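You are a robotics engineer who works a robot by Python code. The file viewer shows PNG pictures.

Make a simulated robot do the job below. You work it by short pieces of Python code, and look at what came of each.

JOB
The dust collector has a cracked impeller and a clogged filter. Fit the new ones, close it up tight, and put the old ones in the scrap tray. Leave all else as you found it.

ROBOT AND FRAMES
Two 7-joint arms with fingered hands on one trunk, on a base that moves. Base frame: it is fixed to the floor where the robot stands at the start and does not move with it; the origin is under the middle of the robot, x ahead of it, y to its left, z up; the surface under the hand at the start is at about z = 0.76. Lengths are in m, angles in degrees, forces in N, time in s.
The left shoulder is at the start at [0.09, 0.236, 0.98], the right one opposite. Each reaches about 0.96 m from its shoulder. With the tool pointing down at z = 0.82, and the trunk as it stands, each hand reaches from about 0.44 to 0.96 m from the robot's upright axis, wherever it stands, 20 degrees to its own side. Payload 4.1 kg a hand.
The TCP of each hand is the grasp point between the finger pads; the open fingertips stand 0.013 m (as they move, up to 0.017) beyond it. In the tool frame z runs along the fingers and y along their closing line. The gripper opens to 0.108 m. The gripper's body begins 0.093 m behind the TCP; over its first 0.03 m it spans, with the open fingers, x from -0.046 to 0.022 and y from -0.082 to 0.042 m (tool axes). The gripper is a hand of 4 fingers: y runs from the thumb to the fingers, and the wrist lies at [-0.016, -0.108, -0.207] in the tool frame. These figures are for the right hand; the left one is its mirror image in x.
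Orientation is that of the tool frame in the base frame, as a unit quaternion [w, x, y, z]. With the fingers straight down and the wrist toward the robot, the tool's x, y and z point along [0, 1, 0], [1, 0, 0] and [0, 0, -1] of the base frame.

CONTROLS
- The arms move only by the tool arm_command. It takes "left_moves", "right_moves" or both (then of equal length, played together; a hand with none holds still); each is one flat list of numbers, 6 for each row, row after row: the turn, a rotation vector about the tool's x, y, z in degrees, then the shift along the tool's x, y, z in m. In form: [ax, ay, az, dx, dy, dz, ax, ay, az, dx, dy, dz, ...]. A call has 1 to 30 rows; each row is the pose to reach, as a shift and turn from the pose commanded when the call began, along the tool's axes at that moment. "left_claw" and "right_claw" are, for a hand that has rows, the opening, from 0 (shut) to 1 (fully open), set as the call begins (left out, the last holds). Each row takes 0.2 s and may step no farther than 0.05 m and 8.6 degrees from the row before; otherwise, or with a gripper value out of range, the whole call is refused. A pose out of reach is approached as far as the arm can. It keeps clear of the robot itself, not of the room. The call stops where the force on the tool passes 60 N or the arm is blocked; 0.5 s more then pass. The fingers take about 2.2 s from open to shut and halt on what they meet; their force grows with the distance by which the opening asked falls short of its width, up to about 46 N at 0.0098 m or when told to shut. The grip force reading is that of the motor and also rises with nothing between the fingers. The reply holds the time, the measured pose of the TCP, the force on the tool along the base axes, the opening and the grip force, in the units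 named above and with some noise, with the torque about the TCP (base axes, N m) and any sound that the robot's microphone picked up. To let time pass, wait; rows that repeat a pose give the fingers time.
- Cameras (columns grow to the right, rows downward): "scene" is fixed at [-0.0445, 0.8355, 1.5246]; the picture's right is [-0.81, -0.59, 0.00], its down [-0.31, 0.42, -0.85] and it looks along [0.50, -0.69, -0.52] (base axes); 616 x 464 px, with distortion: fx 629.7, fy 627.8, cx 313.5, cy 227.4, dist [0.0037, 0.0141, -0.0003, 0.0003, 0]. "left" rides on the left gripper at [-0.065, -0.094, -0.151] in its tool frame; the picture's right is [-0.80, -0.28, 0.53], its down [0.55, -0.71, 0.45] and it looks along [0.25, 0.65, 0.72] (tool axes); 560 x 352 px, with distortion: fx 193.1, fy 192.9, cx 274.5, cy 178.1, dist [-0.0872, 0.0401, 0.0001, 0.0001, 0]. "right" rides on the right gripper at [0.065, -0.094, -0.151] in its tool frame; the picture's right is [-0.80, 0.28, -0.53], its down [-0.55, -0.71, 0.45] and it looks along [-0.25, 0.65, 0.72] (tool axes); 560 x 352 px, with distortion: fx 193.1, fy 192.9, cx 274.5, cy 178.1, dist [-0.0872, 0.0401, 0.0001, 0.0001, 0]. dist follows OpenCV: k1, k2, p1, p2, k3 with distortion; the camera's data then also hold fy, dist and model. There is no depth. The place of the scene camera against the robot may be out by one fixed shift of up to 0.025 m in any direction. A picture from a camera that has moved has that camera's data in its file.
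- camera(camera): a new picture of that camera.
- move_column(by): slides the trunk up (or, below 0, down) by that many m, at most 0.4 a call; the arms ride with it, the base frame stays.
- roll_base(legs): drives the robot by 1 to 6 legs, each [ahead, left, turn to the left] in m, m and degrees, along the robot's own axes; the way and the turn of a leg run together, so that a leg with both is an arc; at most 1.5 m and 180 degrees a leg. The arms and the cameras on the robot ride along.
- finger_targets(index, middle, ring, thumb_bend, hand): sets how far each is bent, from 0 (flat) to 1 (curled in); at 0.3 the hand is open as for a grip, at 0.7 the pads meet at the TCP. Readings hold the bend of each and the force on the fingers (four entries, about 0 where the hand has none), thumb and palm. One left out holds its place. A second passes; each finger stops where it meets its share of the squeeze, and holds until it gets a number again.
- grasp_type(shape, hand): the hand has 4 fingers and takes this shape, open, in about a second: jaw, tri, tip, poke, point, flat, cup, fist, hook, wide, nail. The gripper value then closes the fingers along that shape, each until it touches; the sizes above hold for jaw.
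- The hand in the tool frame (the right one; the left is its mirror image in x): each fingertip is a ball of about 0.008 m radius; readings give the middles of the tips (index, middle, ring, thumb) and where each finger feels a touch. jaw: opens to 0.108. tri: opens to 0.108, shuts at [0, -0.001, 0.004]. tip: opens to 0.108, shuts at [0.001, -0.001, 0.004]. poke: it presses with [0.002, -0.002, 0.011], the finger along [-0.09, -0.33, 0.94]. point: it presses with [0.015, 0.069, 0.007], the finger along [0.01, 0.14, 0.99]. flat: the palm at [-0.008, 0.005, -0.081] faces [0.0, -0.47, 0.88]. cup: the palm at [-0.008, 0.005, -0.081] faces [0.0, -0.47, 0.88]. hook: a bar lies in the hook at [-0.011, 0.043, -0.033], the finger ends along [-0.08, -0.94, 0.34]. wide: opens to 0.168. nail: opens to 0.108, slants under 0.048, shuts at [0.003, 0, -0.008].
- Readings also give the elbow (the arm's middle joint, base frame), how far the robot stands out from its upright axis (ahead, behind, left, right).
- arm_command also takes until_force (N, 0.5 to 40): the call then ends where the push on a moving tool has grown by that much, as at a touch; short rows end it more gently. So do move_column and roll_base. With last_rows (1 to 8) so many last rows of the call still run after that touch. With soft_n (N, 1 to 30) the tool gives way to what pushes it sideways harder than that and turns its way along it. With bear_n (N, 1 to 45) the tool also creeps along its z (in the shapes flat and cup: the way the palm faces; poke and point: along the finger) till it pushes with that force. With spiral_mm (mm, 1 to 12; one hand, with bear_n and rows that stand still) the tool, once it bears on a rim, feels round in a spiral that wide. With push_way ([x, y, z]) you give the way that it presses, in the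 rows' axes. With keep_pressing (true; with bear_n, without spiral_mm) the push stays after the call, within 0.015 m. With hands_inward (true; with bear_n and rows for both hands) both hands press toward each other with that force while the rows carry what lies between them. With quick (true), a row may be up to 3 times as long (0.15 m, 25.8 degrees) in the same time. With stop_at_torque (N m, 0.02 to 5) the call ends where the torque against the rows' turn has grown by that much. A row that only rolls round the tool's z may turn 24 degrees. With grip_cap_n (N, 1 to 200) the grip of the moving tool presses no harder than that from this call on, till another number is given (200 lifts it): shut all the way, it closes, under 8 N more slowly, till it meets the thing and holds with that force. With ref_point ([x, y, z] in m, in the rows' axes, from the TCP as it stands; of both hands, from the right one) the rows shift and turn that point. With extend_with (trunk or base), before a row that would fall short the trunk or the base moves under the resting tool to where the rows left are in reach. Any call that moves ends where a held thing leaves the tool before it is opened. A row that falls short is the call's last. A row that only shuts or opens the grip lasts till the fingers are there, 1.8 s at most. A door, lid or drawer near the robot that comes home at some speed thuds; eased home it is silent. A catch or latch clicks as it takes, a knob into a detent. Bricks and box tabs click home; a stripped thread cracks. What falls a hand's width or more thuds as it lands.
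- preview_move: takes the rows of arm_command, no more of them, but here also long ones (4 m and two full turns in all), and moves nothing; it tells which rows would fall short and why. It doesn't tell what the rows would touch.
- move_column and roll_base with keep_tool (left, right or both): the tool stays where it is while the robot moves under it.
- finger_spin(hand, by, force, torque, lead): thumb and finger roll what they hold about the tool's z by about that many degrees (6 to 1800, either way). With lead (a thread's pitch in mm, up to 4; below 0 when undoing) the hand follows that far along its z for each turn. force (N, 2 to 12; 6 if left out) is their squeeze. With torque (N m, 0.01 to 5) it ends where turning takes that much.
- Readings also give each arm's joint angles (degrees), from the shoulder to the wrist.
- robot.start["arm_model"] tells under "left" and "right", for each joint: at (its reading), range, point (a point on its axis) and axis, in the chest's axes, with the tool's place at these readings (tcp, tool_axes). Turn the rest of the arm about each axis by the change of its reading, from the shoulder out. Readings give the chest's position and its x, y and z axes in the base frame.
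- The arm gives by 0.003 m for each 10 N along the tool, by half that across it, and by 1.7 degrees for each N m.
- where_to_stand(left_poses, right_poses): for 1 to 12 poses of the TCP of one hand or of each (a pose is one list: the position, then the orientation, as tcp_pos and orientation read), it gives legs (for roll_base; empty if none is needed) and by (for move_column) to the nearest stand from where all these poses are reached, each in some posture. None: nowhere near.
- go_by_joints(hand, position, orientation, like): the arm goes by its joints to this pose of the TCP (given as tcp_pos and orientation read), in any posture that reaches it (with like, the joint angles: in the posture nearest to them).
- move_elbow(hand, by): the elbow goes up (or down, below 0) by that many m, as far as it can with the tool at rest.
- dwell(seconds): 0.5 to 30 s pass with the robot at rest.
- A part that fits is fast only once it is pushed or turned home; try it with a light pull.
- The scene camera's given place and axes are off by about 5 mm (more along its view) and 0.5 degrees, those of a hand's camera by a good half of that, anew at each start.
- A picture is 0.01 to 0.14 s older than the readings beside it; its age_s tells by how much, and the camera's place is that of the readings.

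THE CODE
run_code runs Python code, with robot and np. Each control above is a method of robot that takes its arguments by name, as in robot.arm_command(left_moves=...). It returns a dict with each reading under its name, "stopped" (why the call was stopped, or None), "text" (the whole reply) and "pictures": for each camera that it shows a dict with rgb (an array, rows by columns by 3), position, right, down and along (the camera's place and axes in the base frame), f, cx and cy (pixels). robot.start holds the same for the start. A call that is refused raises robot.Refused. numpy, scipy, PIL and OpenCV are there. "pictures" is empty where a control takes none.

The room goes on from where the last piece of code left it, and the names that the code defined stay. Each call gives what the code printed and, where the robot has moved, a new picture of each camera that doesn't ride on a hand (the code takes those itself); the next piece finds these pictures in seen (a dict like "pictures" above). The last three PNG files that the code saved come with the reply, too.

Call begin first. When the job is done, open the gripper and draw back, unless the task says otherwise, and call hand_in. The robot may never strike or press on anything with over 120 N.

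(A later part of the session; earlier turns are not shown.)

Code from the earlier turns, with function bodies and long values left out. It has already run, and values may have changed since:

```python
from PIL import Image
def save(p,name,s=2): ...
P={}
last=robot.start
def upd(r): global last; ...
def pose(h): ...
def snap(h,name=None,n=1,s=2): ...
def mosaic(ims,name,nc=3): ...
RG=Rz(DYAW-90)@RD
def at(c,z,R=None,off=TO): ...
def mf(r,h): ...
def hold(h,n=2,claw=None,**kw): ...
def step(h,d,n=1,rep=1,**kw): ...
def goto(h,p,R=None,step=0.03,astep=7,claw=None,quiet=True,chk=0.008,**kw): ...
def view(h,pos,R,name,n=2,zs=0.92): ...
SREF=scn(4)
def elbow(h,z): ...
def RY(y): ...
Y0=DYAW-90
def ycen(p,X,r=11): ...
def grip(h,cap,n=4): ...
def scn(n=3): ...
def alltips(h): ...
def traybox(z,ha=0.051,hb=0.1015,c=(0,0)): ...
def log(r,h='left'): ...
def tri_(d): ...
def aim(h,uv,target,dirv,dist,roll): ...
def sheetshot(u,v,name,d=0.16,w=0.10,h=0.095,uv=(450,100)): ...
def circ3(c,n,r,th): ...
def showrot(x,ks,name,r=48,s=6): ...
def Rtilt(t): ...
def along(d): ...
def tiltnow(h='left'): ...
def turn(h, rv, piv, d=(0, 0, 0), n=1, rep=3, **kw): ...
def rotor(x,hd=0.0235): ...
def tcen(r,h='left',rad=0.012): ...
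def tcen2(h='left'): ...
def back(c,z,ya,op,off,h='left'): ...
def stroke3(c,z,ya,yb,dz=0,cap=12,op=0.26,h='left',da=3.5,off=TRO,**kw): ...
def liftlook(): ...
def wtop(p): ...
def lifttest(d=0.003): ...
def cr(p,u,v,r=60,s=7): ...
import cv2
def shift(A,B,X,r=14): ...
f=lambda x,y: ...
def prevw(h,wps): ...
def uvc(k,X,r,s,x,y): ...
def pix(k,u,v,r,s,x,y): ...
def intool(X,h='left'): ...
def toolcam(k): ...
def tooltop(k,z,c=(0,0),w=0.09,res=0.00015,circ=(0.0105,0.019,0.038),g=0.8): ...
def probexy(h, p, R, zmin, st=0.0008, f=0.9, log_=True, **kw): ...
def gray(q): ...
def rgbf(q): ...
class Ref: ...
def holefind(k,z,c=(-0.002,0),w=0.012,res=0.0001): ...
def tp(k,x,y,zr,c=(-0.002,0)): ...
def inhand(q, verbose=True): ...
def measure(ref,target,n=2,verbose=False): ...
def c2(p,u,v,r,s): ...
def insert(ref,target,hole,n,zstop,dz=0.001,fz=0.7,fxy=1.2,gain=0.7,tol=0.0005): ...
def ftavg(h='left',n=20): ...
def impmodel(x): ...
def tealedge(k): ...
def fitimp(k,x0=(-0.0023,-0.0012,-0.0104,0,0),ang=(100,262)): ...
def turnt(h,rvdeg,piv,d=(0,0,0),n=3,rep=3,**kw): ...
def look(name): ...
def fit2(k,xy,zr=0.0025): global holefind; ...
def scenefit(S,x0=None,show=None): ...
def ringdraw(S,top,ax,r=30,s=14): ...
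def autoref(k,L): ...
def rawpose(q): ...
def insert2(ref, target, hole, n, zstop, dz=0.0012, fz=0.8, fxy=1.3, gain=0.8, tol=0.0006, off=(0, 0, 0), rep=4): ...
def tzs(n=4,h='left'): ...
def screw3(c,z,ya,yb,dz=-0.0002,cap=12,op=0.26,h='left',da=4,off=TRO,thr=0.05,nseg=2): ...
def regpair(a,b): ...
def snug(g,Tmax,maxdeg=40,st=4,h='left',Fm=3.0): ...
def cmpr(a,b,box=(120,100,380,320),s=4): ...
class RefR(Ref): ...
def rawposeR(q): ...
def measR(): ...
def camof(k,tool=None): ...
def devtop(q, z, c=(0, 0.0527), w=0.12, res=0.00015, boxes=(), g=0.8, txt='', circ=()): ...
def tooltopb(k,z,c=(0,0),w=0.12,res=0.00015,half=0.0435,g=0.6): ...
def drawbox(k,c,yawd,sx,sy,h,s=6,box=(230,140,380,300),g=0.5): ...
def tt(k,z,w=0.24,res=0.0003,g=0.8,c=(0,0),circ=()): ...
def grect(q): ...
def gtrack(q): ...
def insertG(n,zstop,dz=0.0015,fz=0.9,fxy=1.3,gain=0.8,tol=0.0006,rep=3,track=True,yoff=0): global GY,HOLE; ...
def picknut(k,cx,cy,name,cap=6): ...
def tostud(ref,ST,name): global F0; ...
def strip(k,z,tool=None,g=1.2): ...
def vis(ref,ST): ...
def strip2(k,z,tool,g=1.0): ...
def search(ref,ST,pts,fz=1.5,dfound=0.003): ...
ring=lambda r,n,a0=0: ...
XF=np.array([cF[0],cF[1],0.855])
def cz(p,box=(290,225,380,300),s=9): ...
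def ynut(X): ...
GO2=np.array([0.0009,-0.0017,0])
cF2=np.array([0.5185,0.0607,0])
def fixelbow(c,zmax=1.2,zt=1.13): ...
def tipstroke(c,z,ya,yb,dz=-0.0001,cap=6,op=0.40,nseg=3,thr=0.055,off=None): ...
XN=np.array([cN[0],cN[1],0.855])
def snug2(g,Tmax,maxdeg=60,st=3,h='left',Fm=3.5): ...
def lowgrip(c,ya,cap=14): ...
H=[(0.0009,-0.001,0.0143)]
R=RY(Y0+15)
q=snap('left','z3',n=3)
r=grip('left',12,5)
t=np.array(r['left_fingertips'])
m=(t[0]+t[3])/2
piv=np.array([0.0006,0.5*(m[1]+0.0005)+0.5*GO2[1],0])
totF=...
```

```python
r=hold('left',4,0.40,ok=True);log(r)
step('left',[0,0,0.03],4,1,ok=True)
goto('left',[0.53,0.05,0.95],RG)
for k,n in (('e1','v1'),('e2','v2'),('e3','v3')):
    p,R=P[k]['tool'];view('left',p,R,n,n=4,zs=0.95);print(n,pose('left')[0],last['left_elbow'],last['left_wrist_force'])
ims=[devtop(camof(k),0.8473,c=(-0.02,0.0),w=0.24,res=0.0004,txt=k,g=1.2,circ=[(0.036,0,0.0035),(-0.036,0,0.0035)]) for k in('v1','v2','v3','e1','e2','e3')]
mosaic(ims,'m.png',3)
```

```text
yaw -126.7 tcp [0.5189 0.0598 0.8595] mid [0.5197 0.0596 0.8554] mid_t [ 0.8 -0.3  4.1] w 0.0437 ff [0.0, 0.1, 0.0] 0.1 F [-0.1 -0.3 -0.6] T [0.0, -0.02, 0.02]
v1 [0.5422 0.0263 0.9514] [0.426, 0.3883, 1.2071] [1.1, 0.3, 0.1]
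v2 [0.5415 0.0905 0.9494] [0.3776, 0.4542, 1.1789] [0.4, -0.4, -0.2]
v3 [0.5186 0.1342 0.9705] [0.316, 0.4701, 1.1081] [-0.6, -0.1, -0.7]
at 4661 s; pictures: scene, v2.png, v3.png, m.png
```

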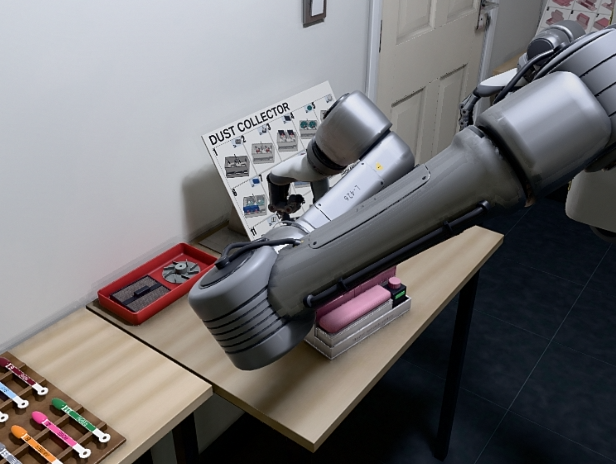

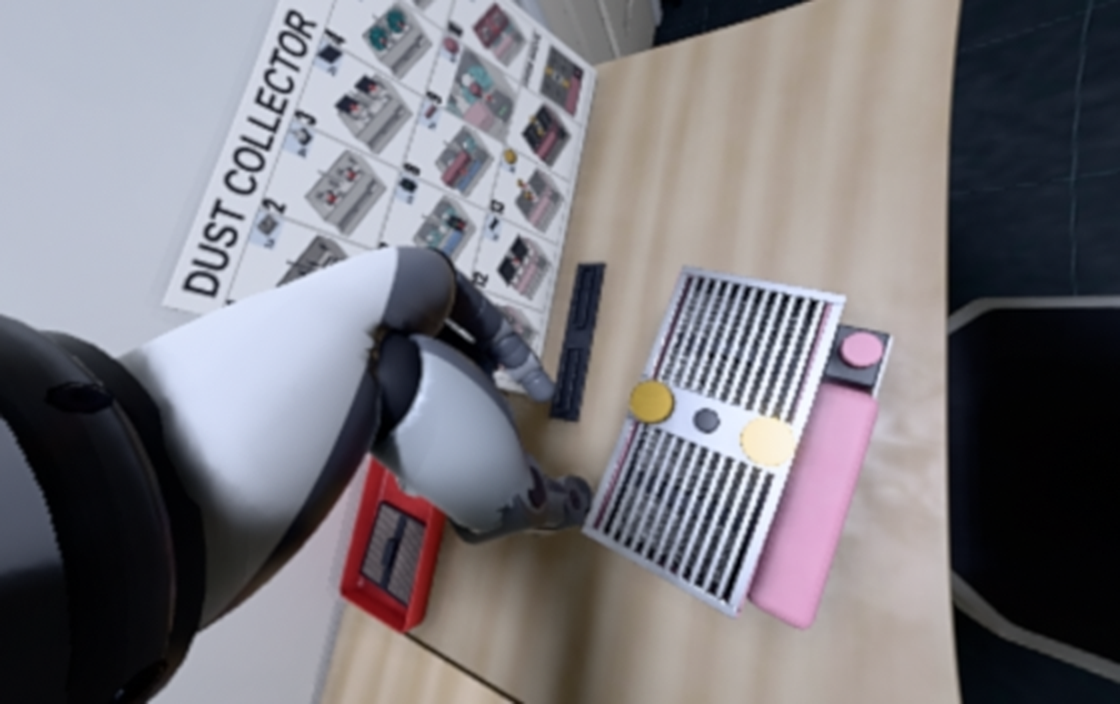

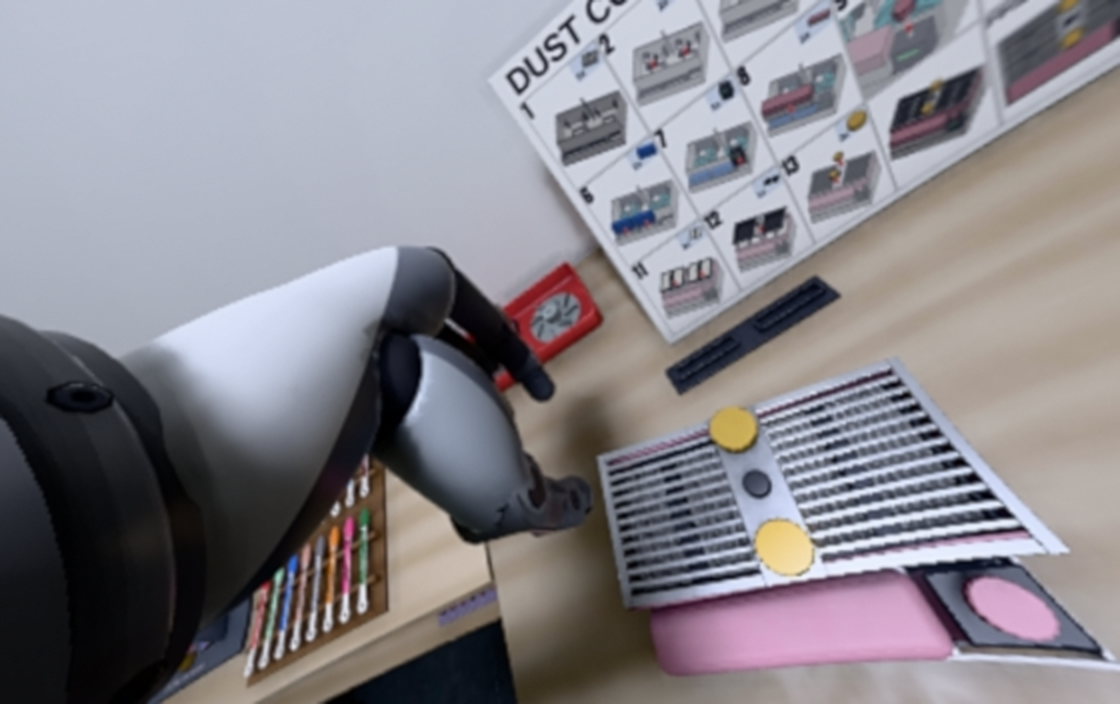

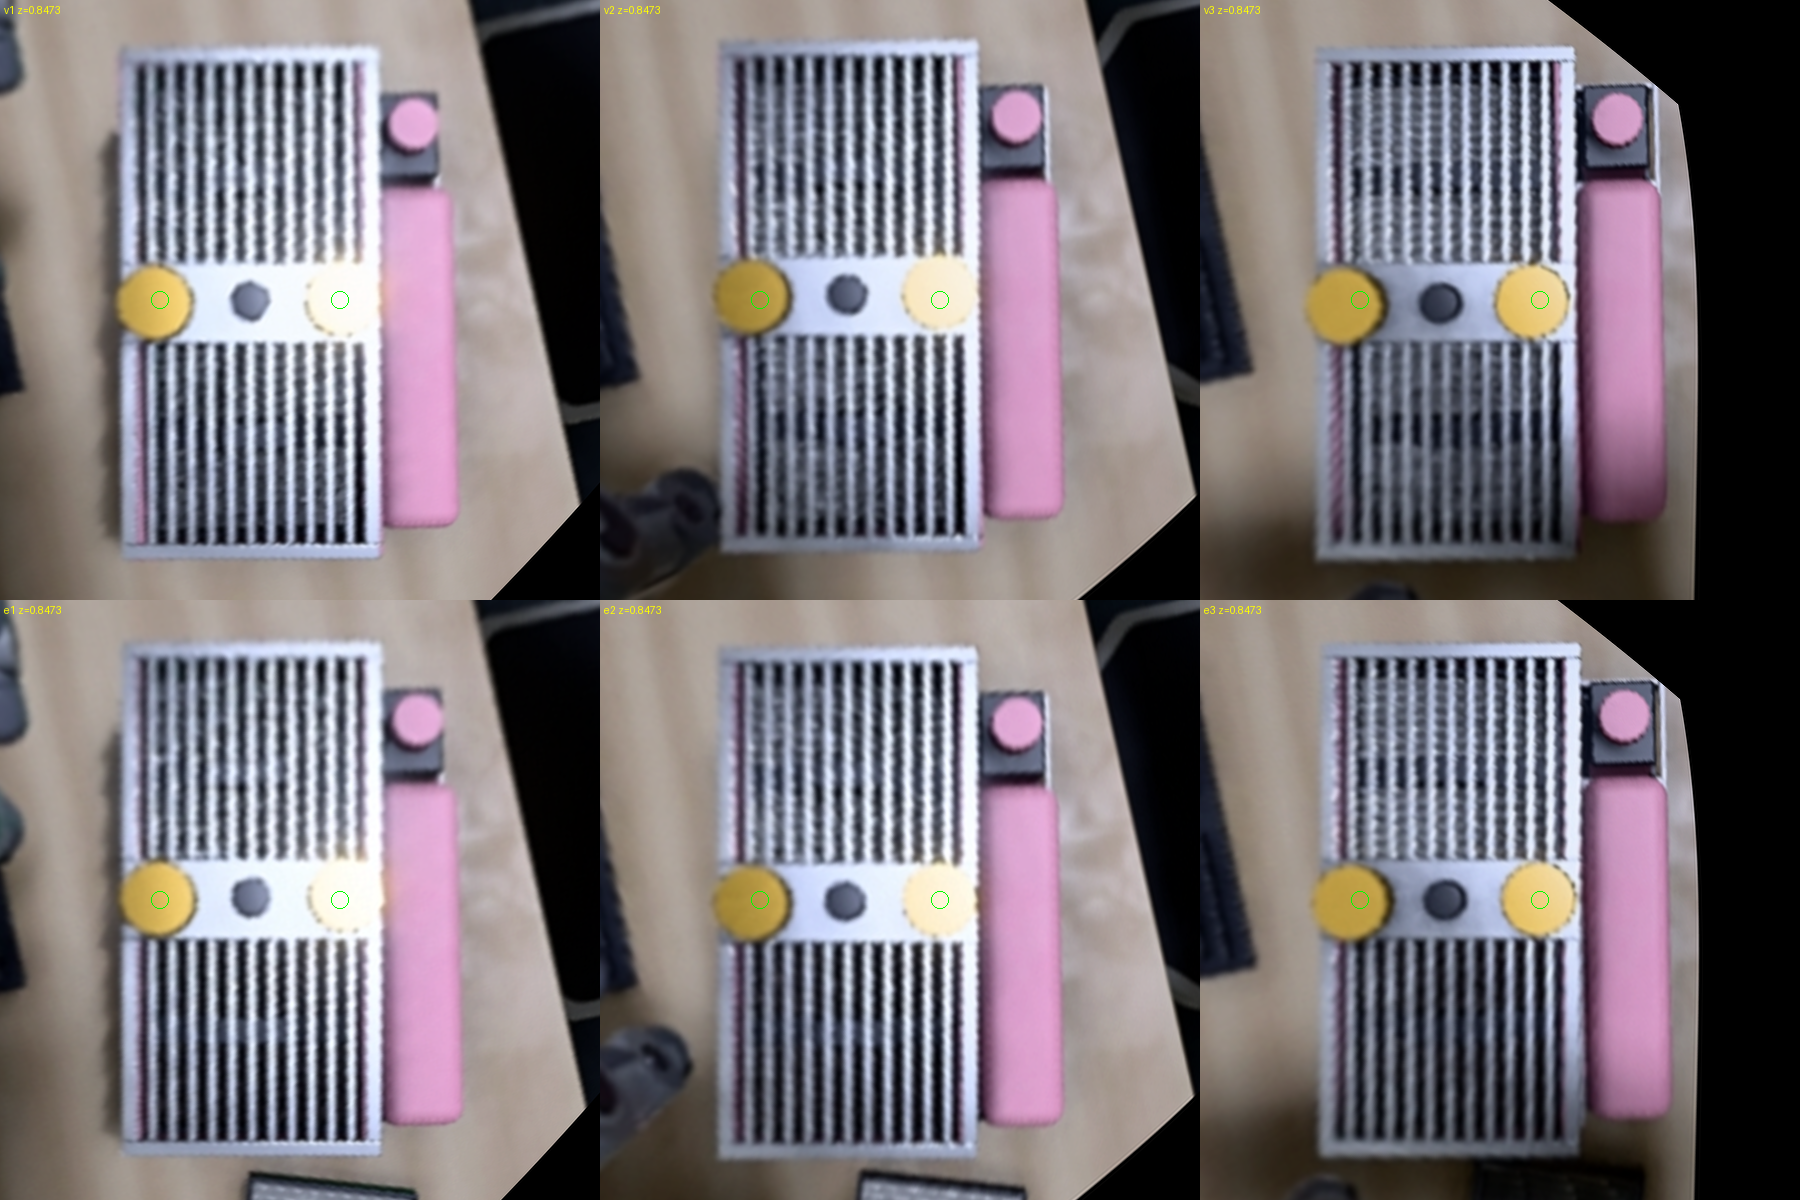

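```python
st=robot.start;print(st['left_tcp_pos'],st['left_orientation'],st['right_tcp_pos'],st['left_elbow'],st['chest position'])
goto('left',[0.50,0.20,1.02],RY(-40))
goto('left',[0.44,0.40,1.02],RY(-20))
upd(robot.grasp_type(shape='jaw',hand='left'));hold('left',8,1.0,grip_cap_n=200)
hold('right',4,1.0)
print(pose('left')[0],last['left_elbow'],pose('right')[0])
S=scn(6);P['Send']=S
S00=st['pictures']['scene']
mosaic([Image.fromarray(p['rgb']).resize((924,696),Image.LANCZOS) for p in (S00,S)],'m.png',2)
```

```text
[0.6344, 0.2255, 0.9673] [-0.002, 0.707, 0.707, 0.0] [0.5173, -0.2198, 0.9921] [0.4082, 0.4507, 0.9286] [0.0037, -0.0003, 0.9676]
[0.4408 0.4014 1.0205] [0.0973, 0.61, 1.4087] [ 0.4183 -0.3999  0.9786]
at 4670 s; pictures: scene, m.png
```

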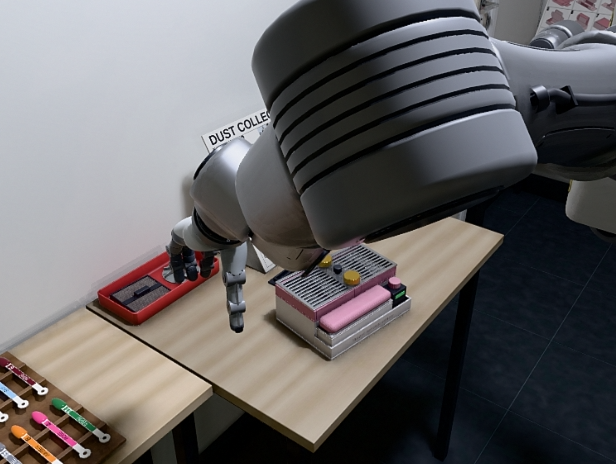

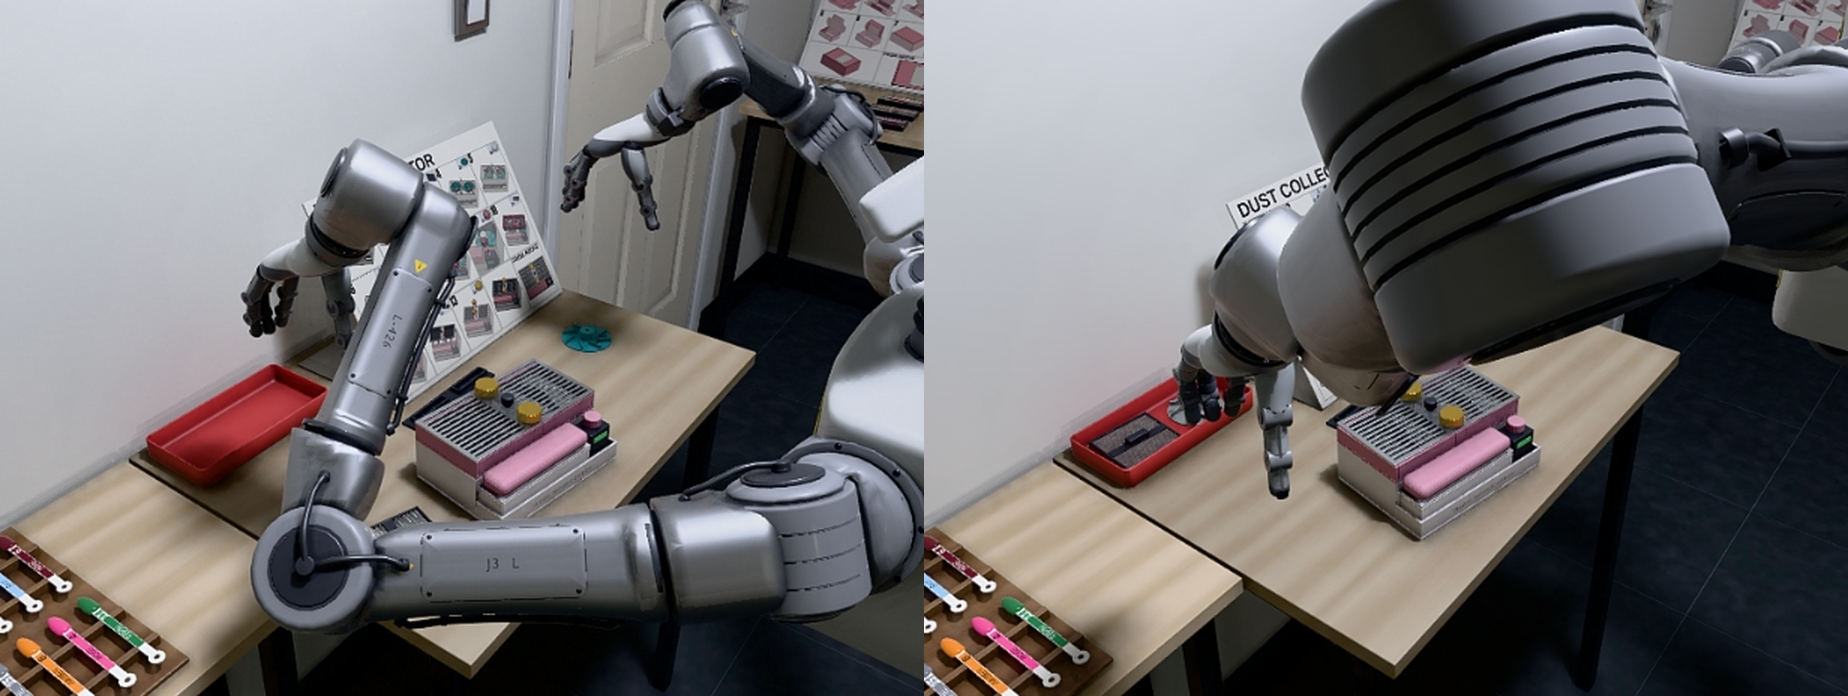

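```python
elbow('left',1.08)
goto('left',[0.50,0.42,1.06],RY(0))
print(pose('left')[0],last['left_elbow'],last['left_wrist_force'])
S=scn(8);P['Send']=S
print('near',ycen(S,XN),ycen(SREF,XN),'far',ycen(S,XF),ycen(SREF,XF))
save(S,'S.png',2)
mosaic([cz(S,(265,235,420,365),6),cz(SREF,(265,235,420,365),6)],'m.png',2)
```

```text
elbow [0.0469, 0.5519, 1.0834] [-9.6, 54.2, 10.7, 141.2, 56.0, -80.2, 14.9]
[0.4988 0.4185 1.0632] [0.1281, 0.555, 1.0895] [0.1, -0.3, 0.7]
code40:15: RuntimeWarning: invalid value encountered in scalar divide
  u,v=(w*xx).sum()/w.sum(),(w*yy).sum()/w.sum();w=m*((xx-u)**2+(yy-v)**2<r*r)
near [351.3162 277.7628 170.0767] [351.3408 277.8935 173.7149] far [nan nan  0.] [323.2535 260.3124 159.7162]
at 4674 s; pictures: scene, S.png, m.png
```

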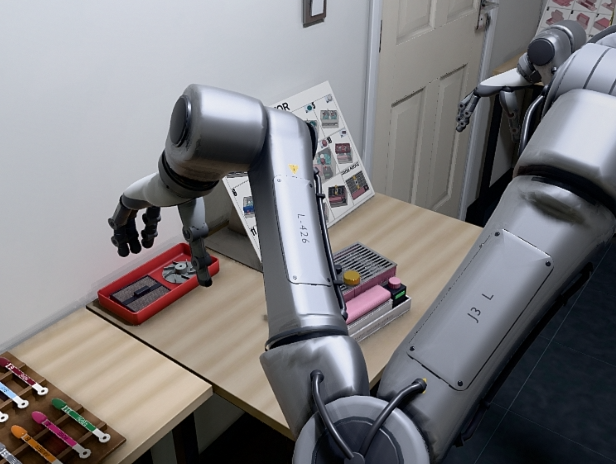

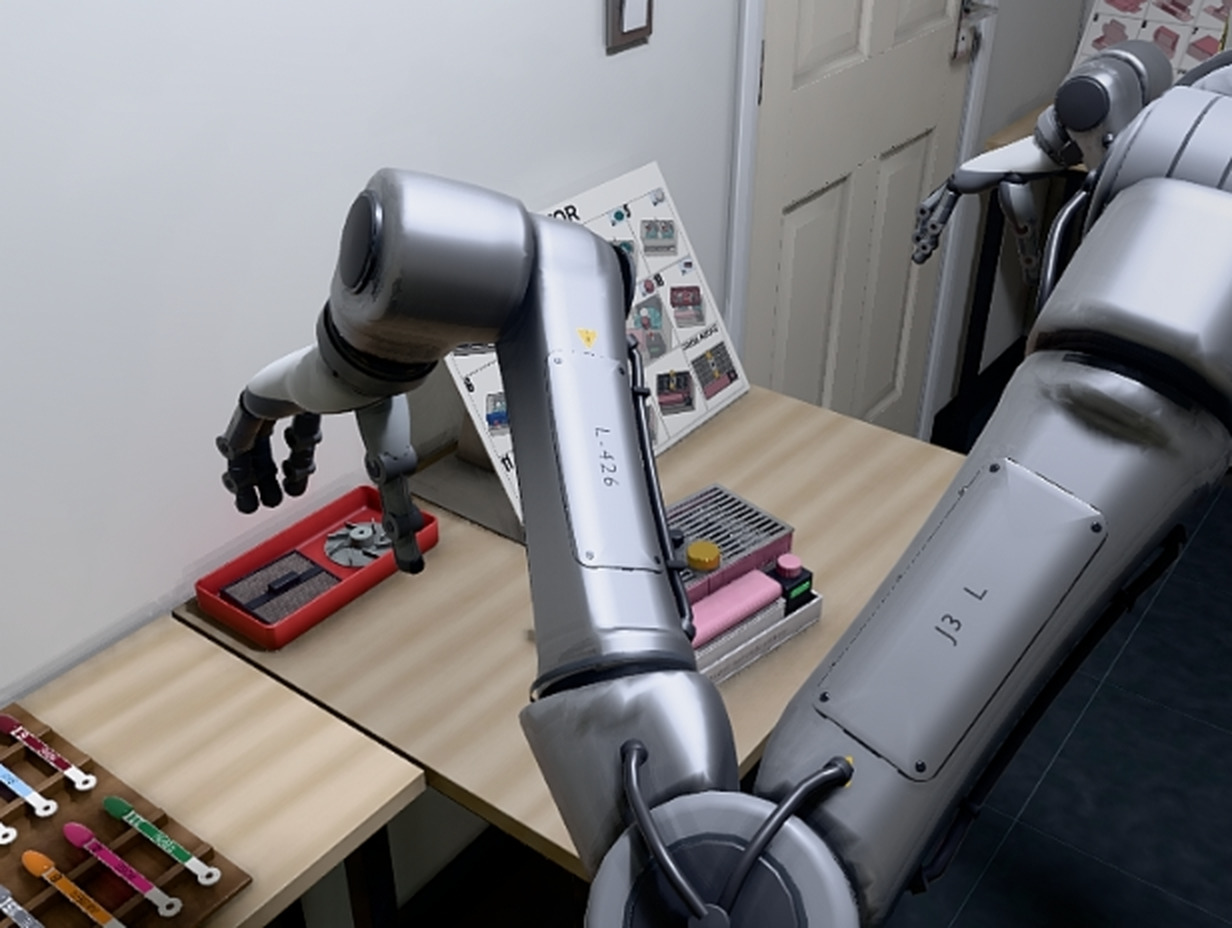

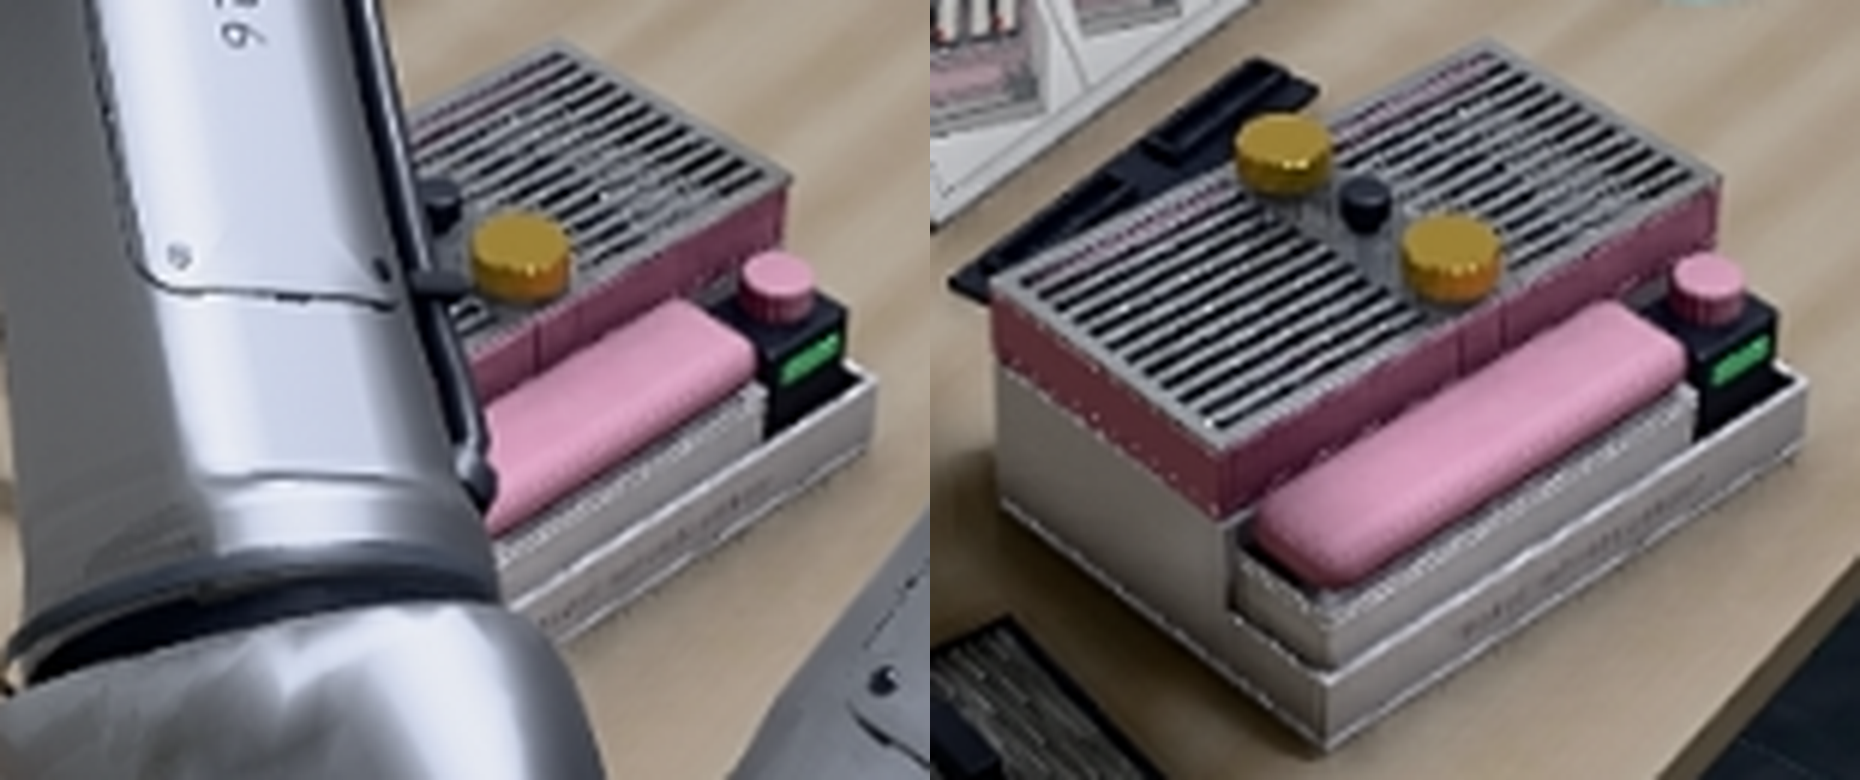

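```python
goto('left',[0.55,0.56,1.08],RY(0))
print(pose('left')[0],last['left_elbow'],last['left_wrist_force'])
S=scn(10);P['Send']=S
print('near',ycen(S,XN),ycen(SREF,XN),'far',ycen(S,XF),ycen(SREF,XF))
def shift(a,b,box,up=8):
    x0,y0,x1,y1=box;f=lambda p,m:cv2.resize(p['rgb'][y0-m:y1+m,x0-m:x1+m].astype(np.float32),None,fx=up,fy=up,interpolation=cv2.INTER_CUBIC)
    m=cv2.matchTemplate(f(b,2),f(a,0),cv2.TM_CCOEFF_NORMED);_,mx,_,(lx,ly)=cv2.minMaxLoc(m)
    fx=0.5*(m[ly,lx-1]-m[ly,lx+1])/(m[ly,lx-1]-2*m[ly,lx]+m[ly,lx+1]);fy=0.5*(m[ly-1,lx]-m[ly+1,lx])/(m[ly-1,lx]-2*m[ly,lx]+m[ly+1,lx])
    return np.round([(lx+fx)/up-2,(ly+fy)/up-2,mx],2)
for n,b in dict(near=(342,269,361,287),far=(314,252,333,269),knob=(332,263,343,275),pinkknob=(386,275,403,291),cover=(318,316,340,335),housing=(322,342,340,362),gr_far=(350,240,368,250),gr_left=(273,277,285,288),gr_near=(308,303,320,313),table=(490,228,506,240)).items():
    try: print(n,shift(SREF,S,b))
    except Exception as e: print(n,e)
save(S,'S.png',2)
mosaic([cz(S,(265,235,420,365),6),cz(SREF,(265,235,420,365),6)],'m.png',2)
```

```text
[0.5509 0.559  1.079 ] [0.1353, 0.5771, 1.1328] [-0.4, 0.7, 0.4]
near [351.2843 277.7666 172.5202] [351.3408 277.8935 173.7149] far [323.0024 260.1109 158.155 ] [323.2535 260.3124 159.7162]
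near [0.18 0.03 0.95]
far [0.04 0.03 0.98]
knob [0.24 0.16 0.97]
pinkknob [-0.09 -0.3   0.99]
cover [-0.05 -0.02  0.97]
housing [ 0.15 -0.34  0.95]
gr_far [0.13 0.03 0.94]
gr_left [0.33 0.13 0.89]
gr_near [0.46 0.22 0.84]
table [-0.42 -1.94  0.35]
at 4676 s; pictures: scene, S.png, m.png
```

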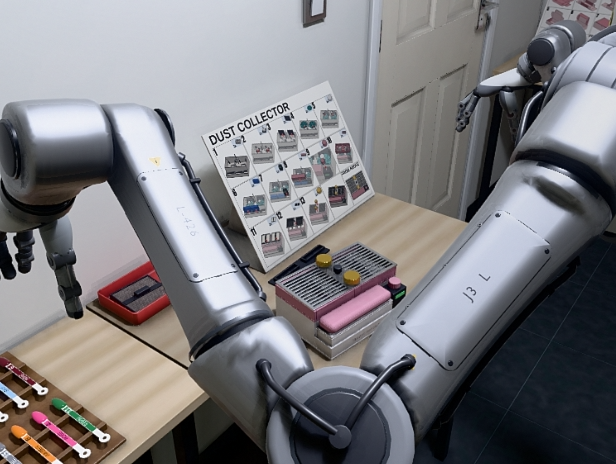

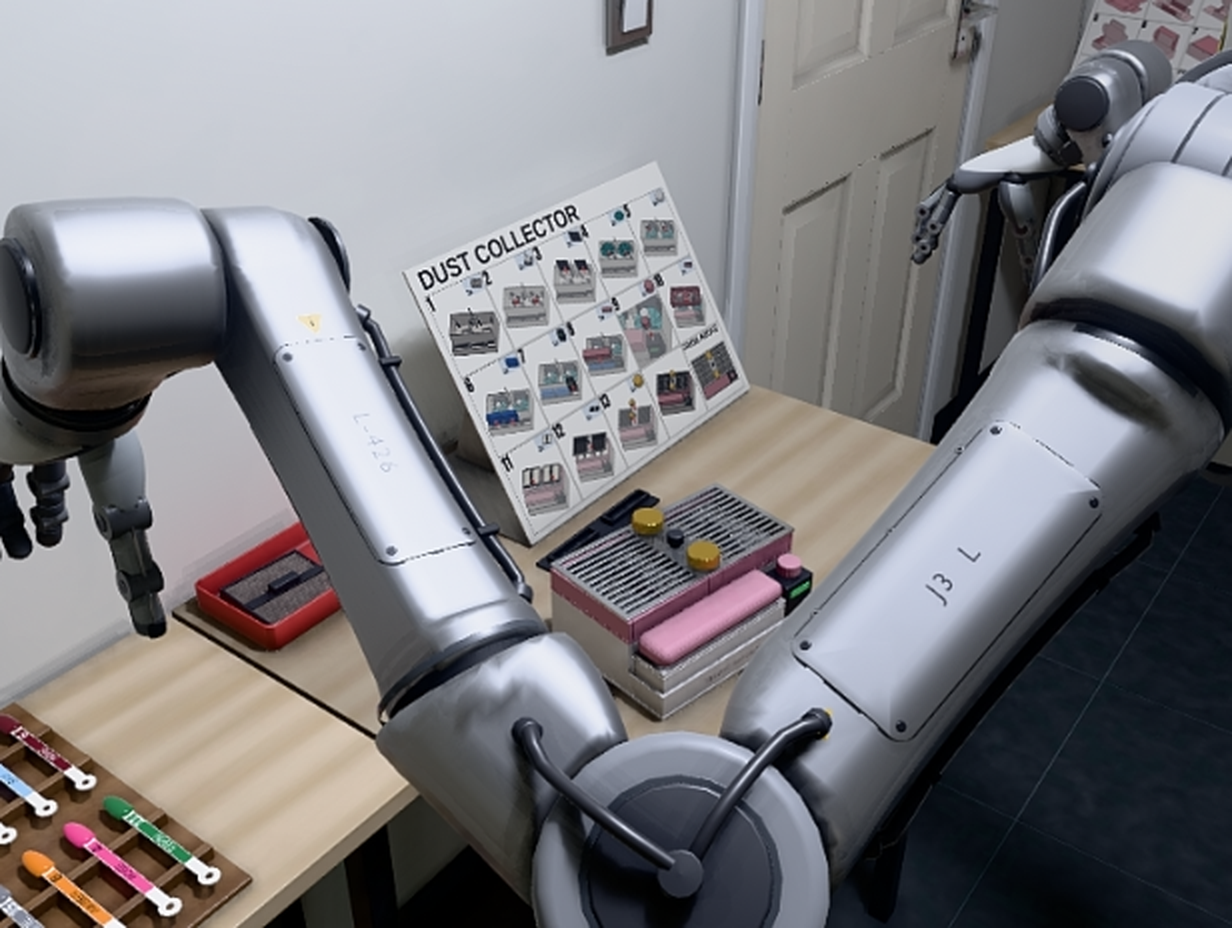

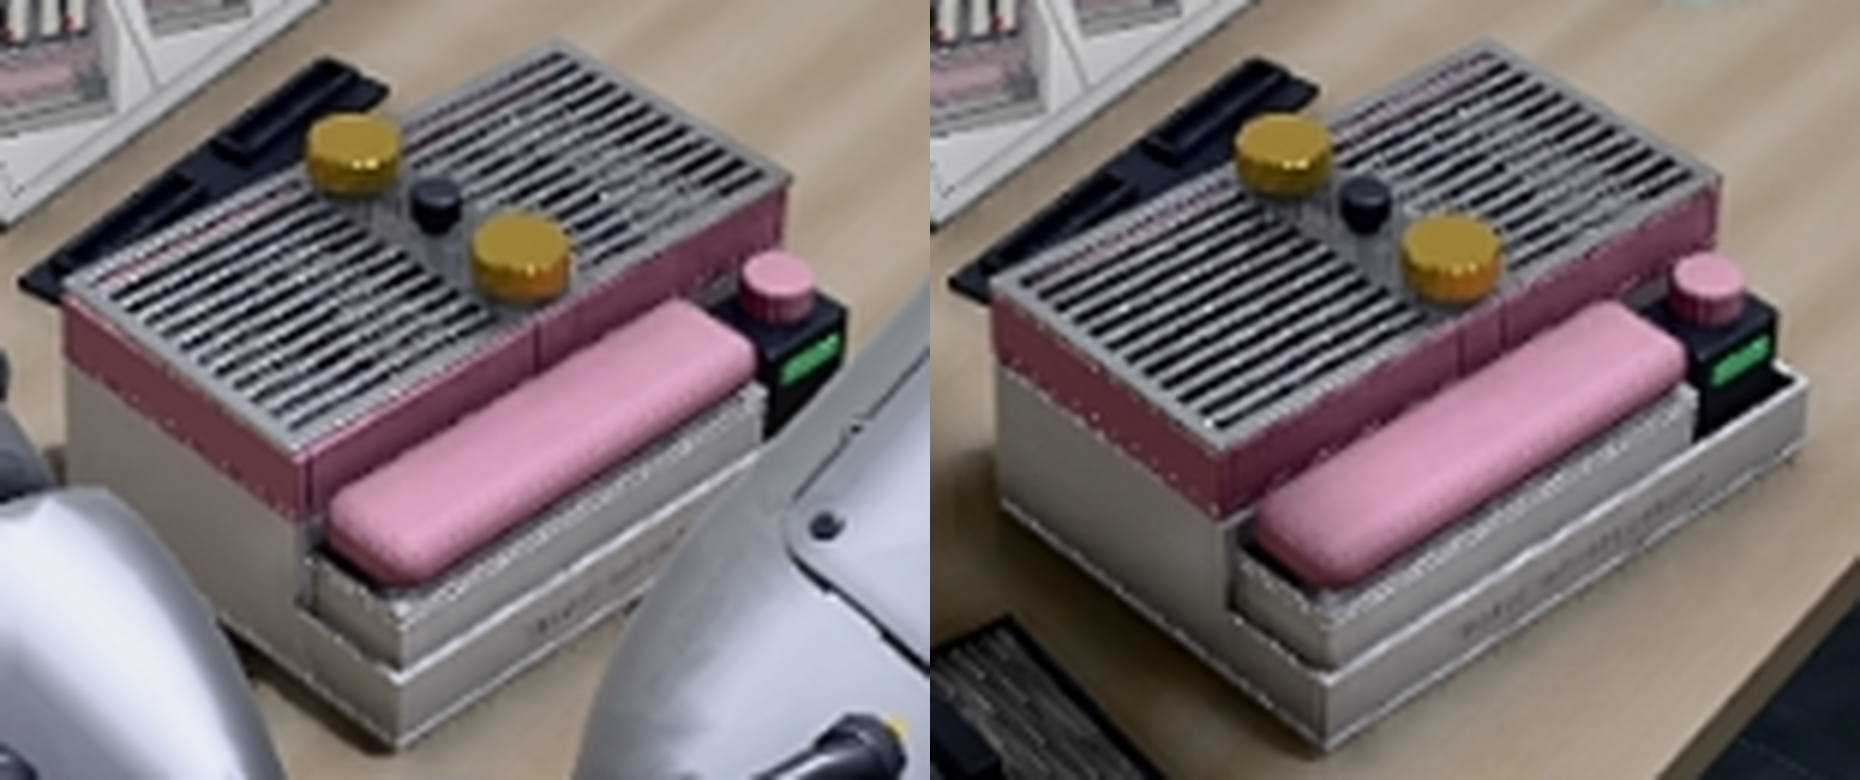

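```python
goto('left',[0.50,0.42,1.06],RY(0))
r=upd(robot.dwell(seconds=2))
for h in('left','right'): print(h,r[h+'_tcp_pos'],r[h+'_grip_width'],r[h+'_finger forces'],mf(r,h))
q=snap('left','end',n=3)
S=scn(6)
mosaic([cz(S,(85,230,235,335),6),cz(st['pictures']['scene'],(85,230,235,335),6)],'m.png',2)
```

```text
left [0.4988, 0.4192, 1.0611] 0.1053 [0.0, 0.1, 0.1, 0.0, 0.0, 0.0] [-0.02 -0.17 -0.02]
right [0.4189, -0.3988, 0.9783] 0.1049 [0.0, 0.0, 0.0, 0.1, 0.0, 0.1] [-0.01  0.27 -0.06]
at 4679 s; pictures: scene, end.png, m.png
```

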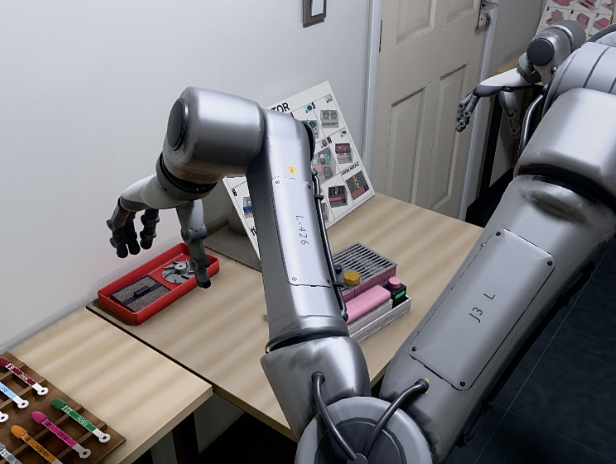

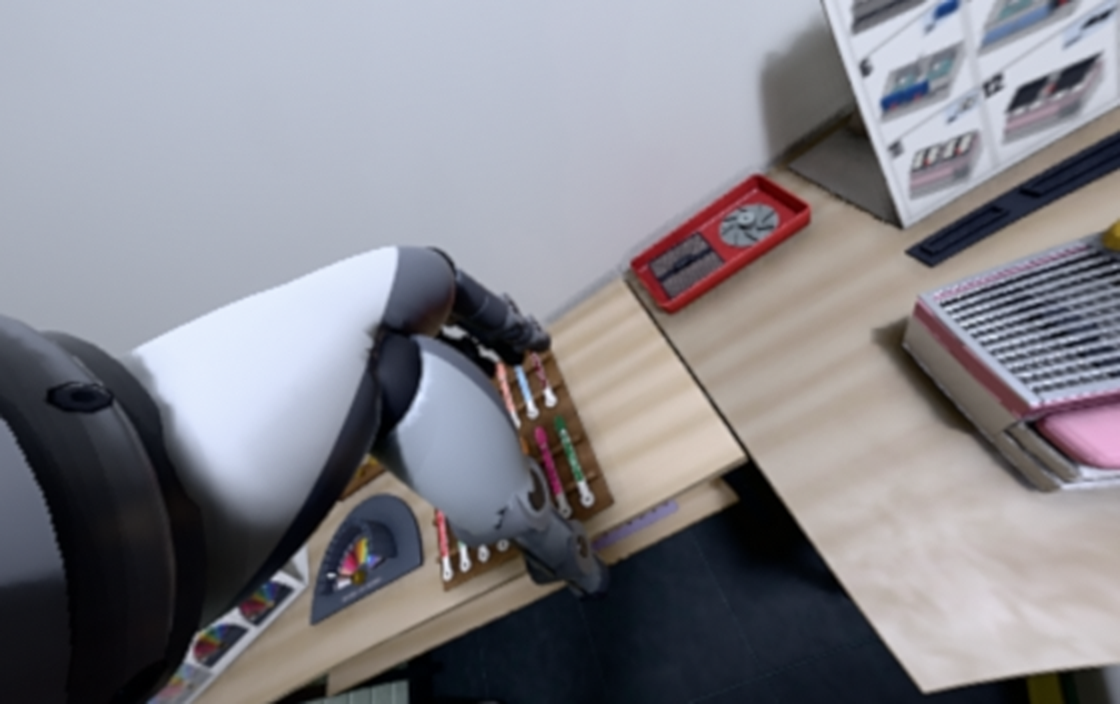

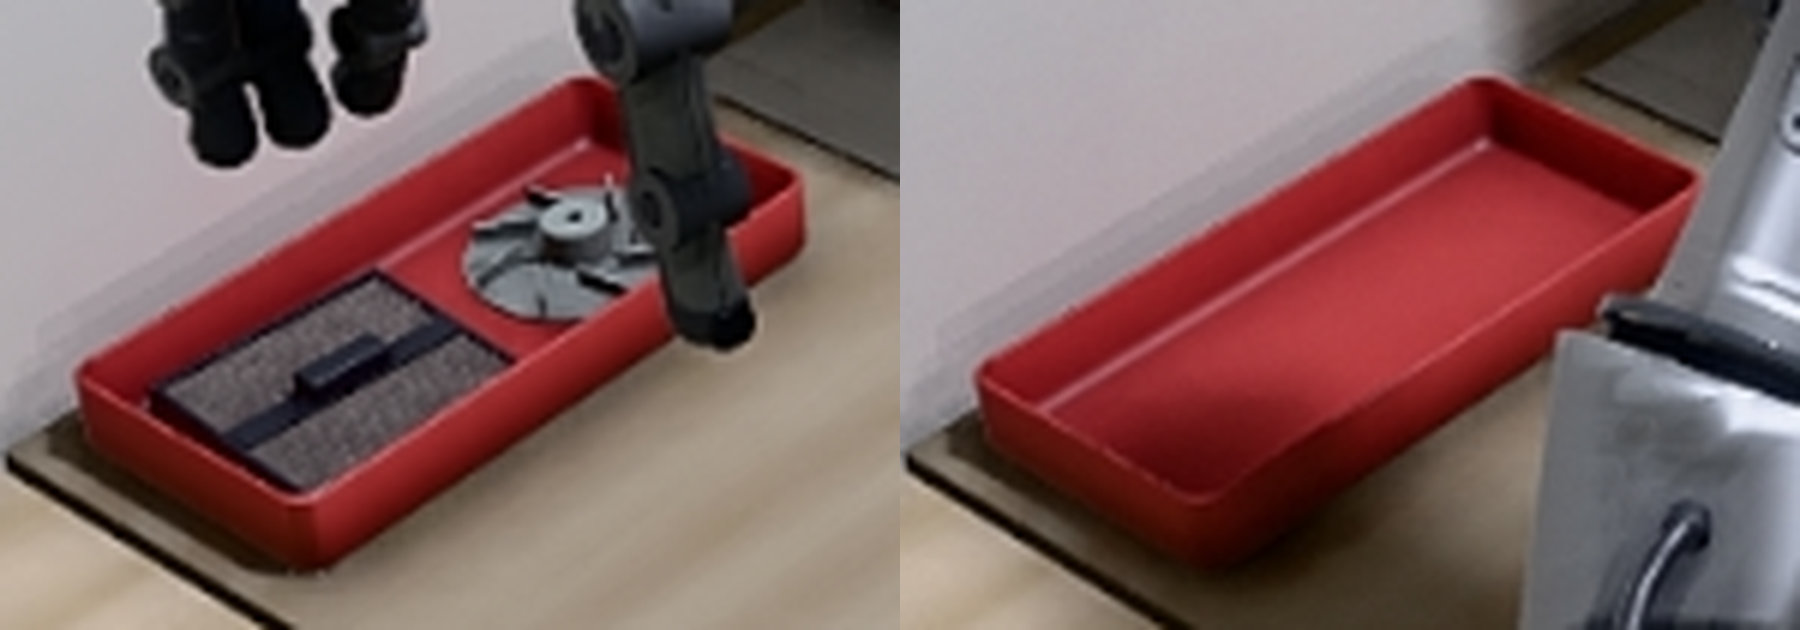

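Request:
hand_in()

```text
Handed in.
```

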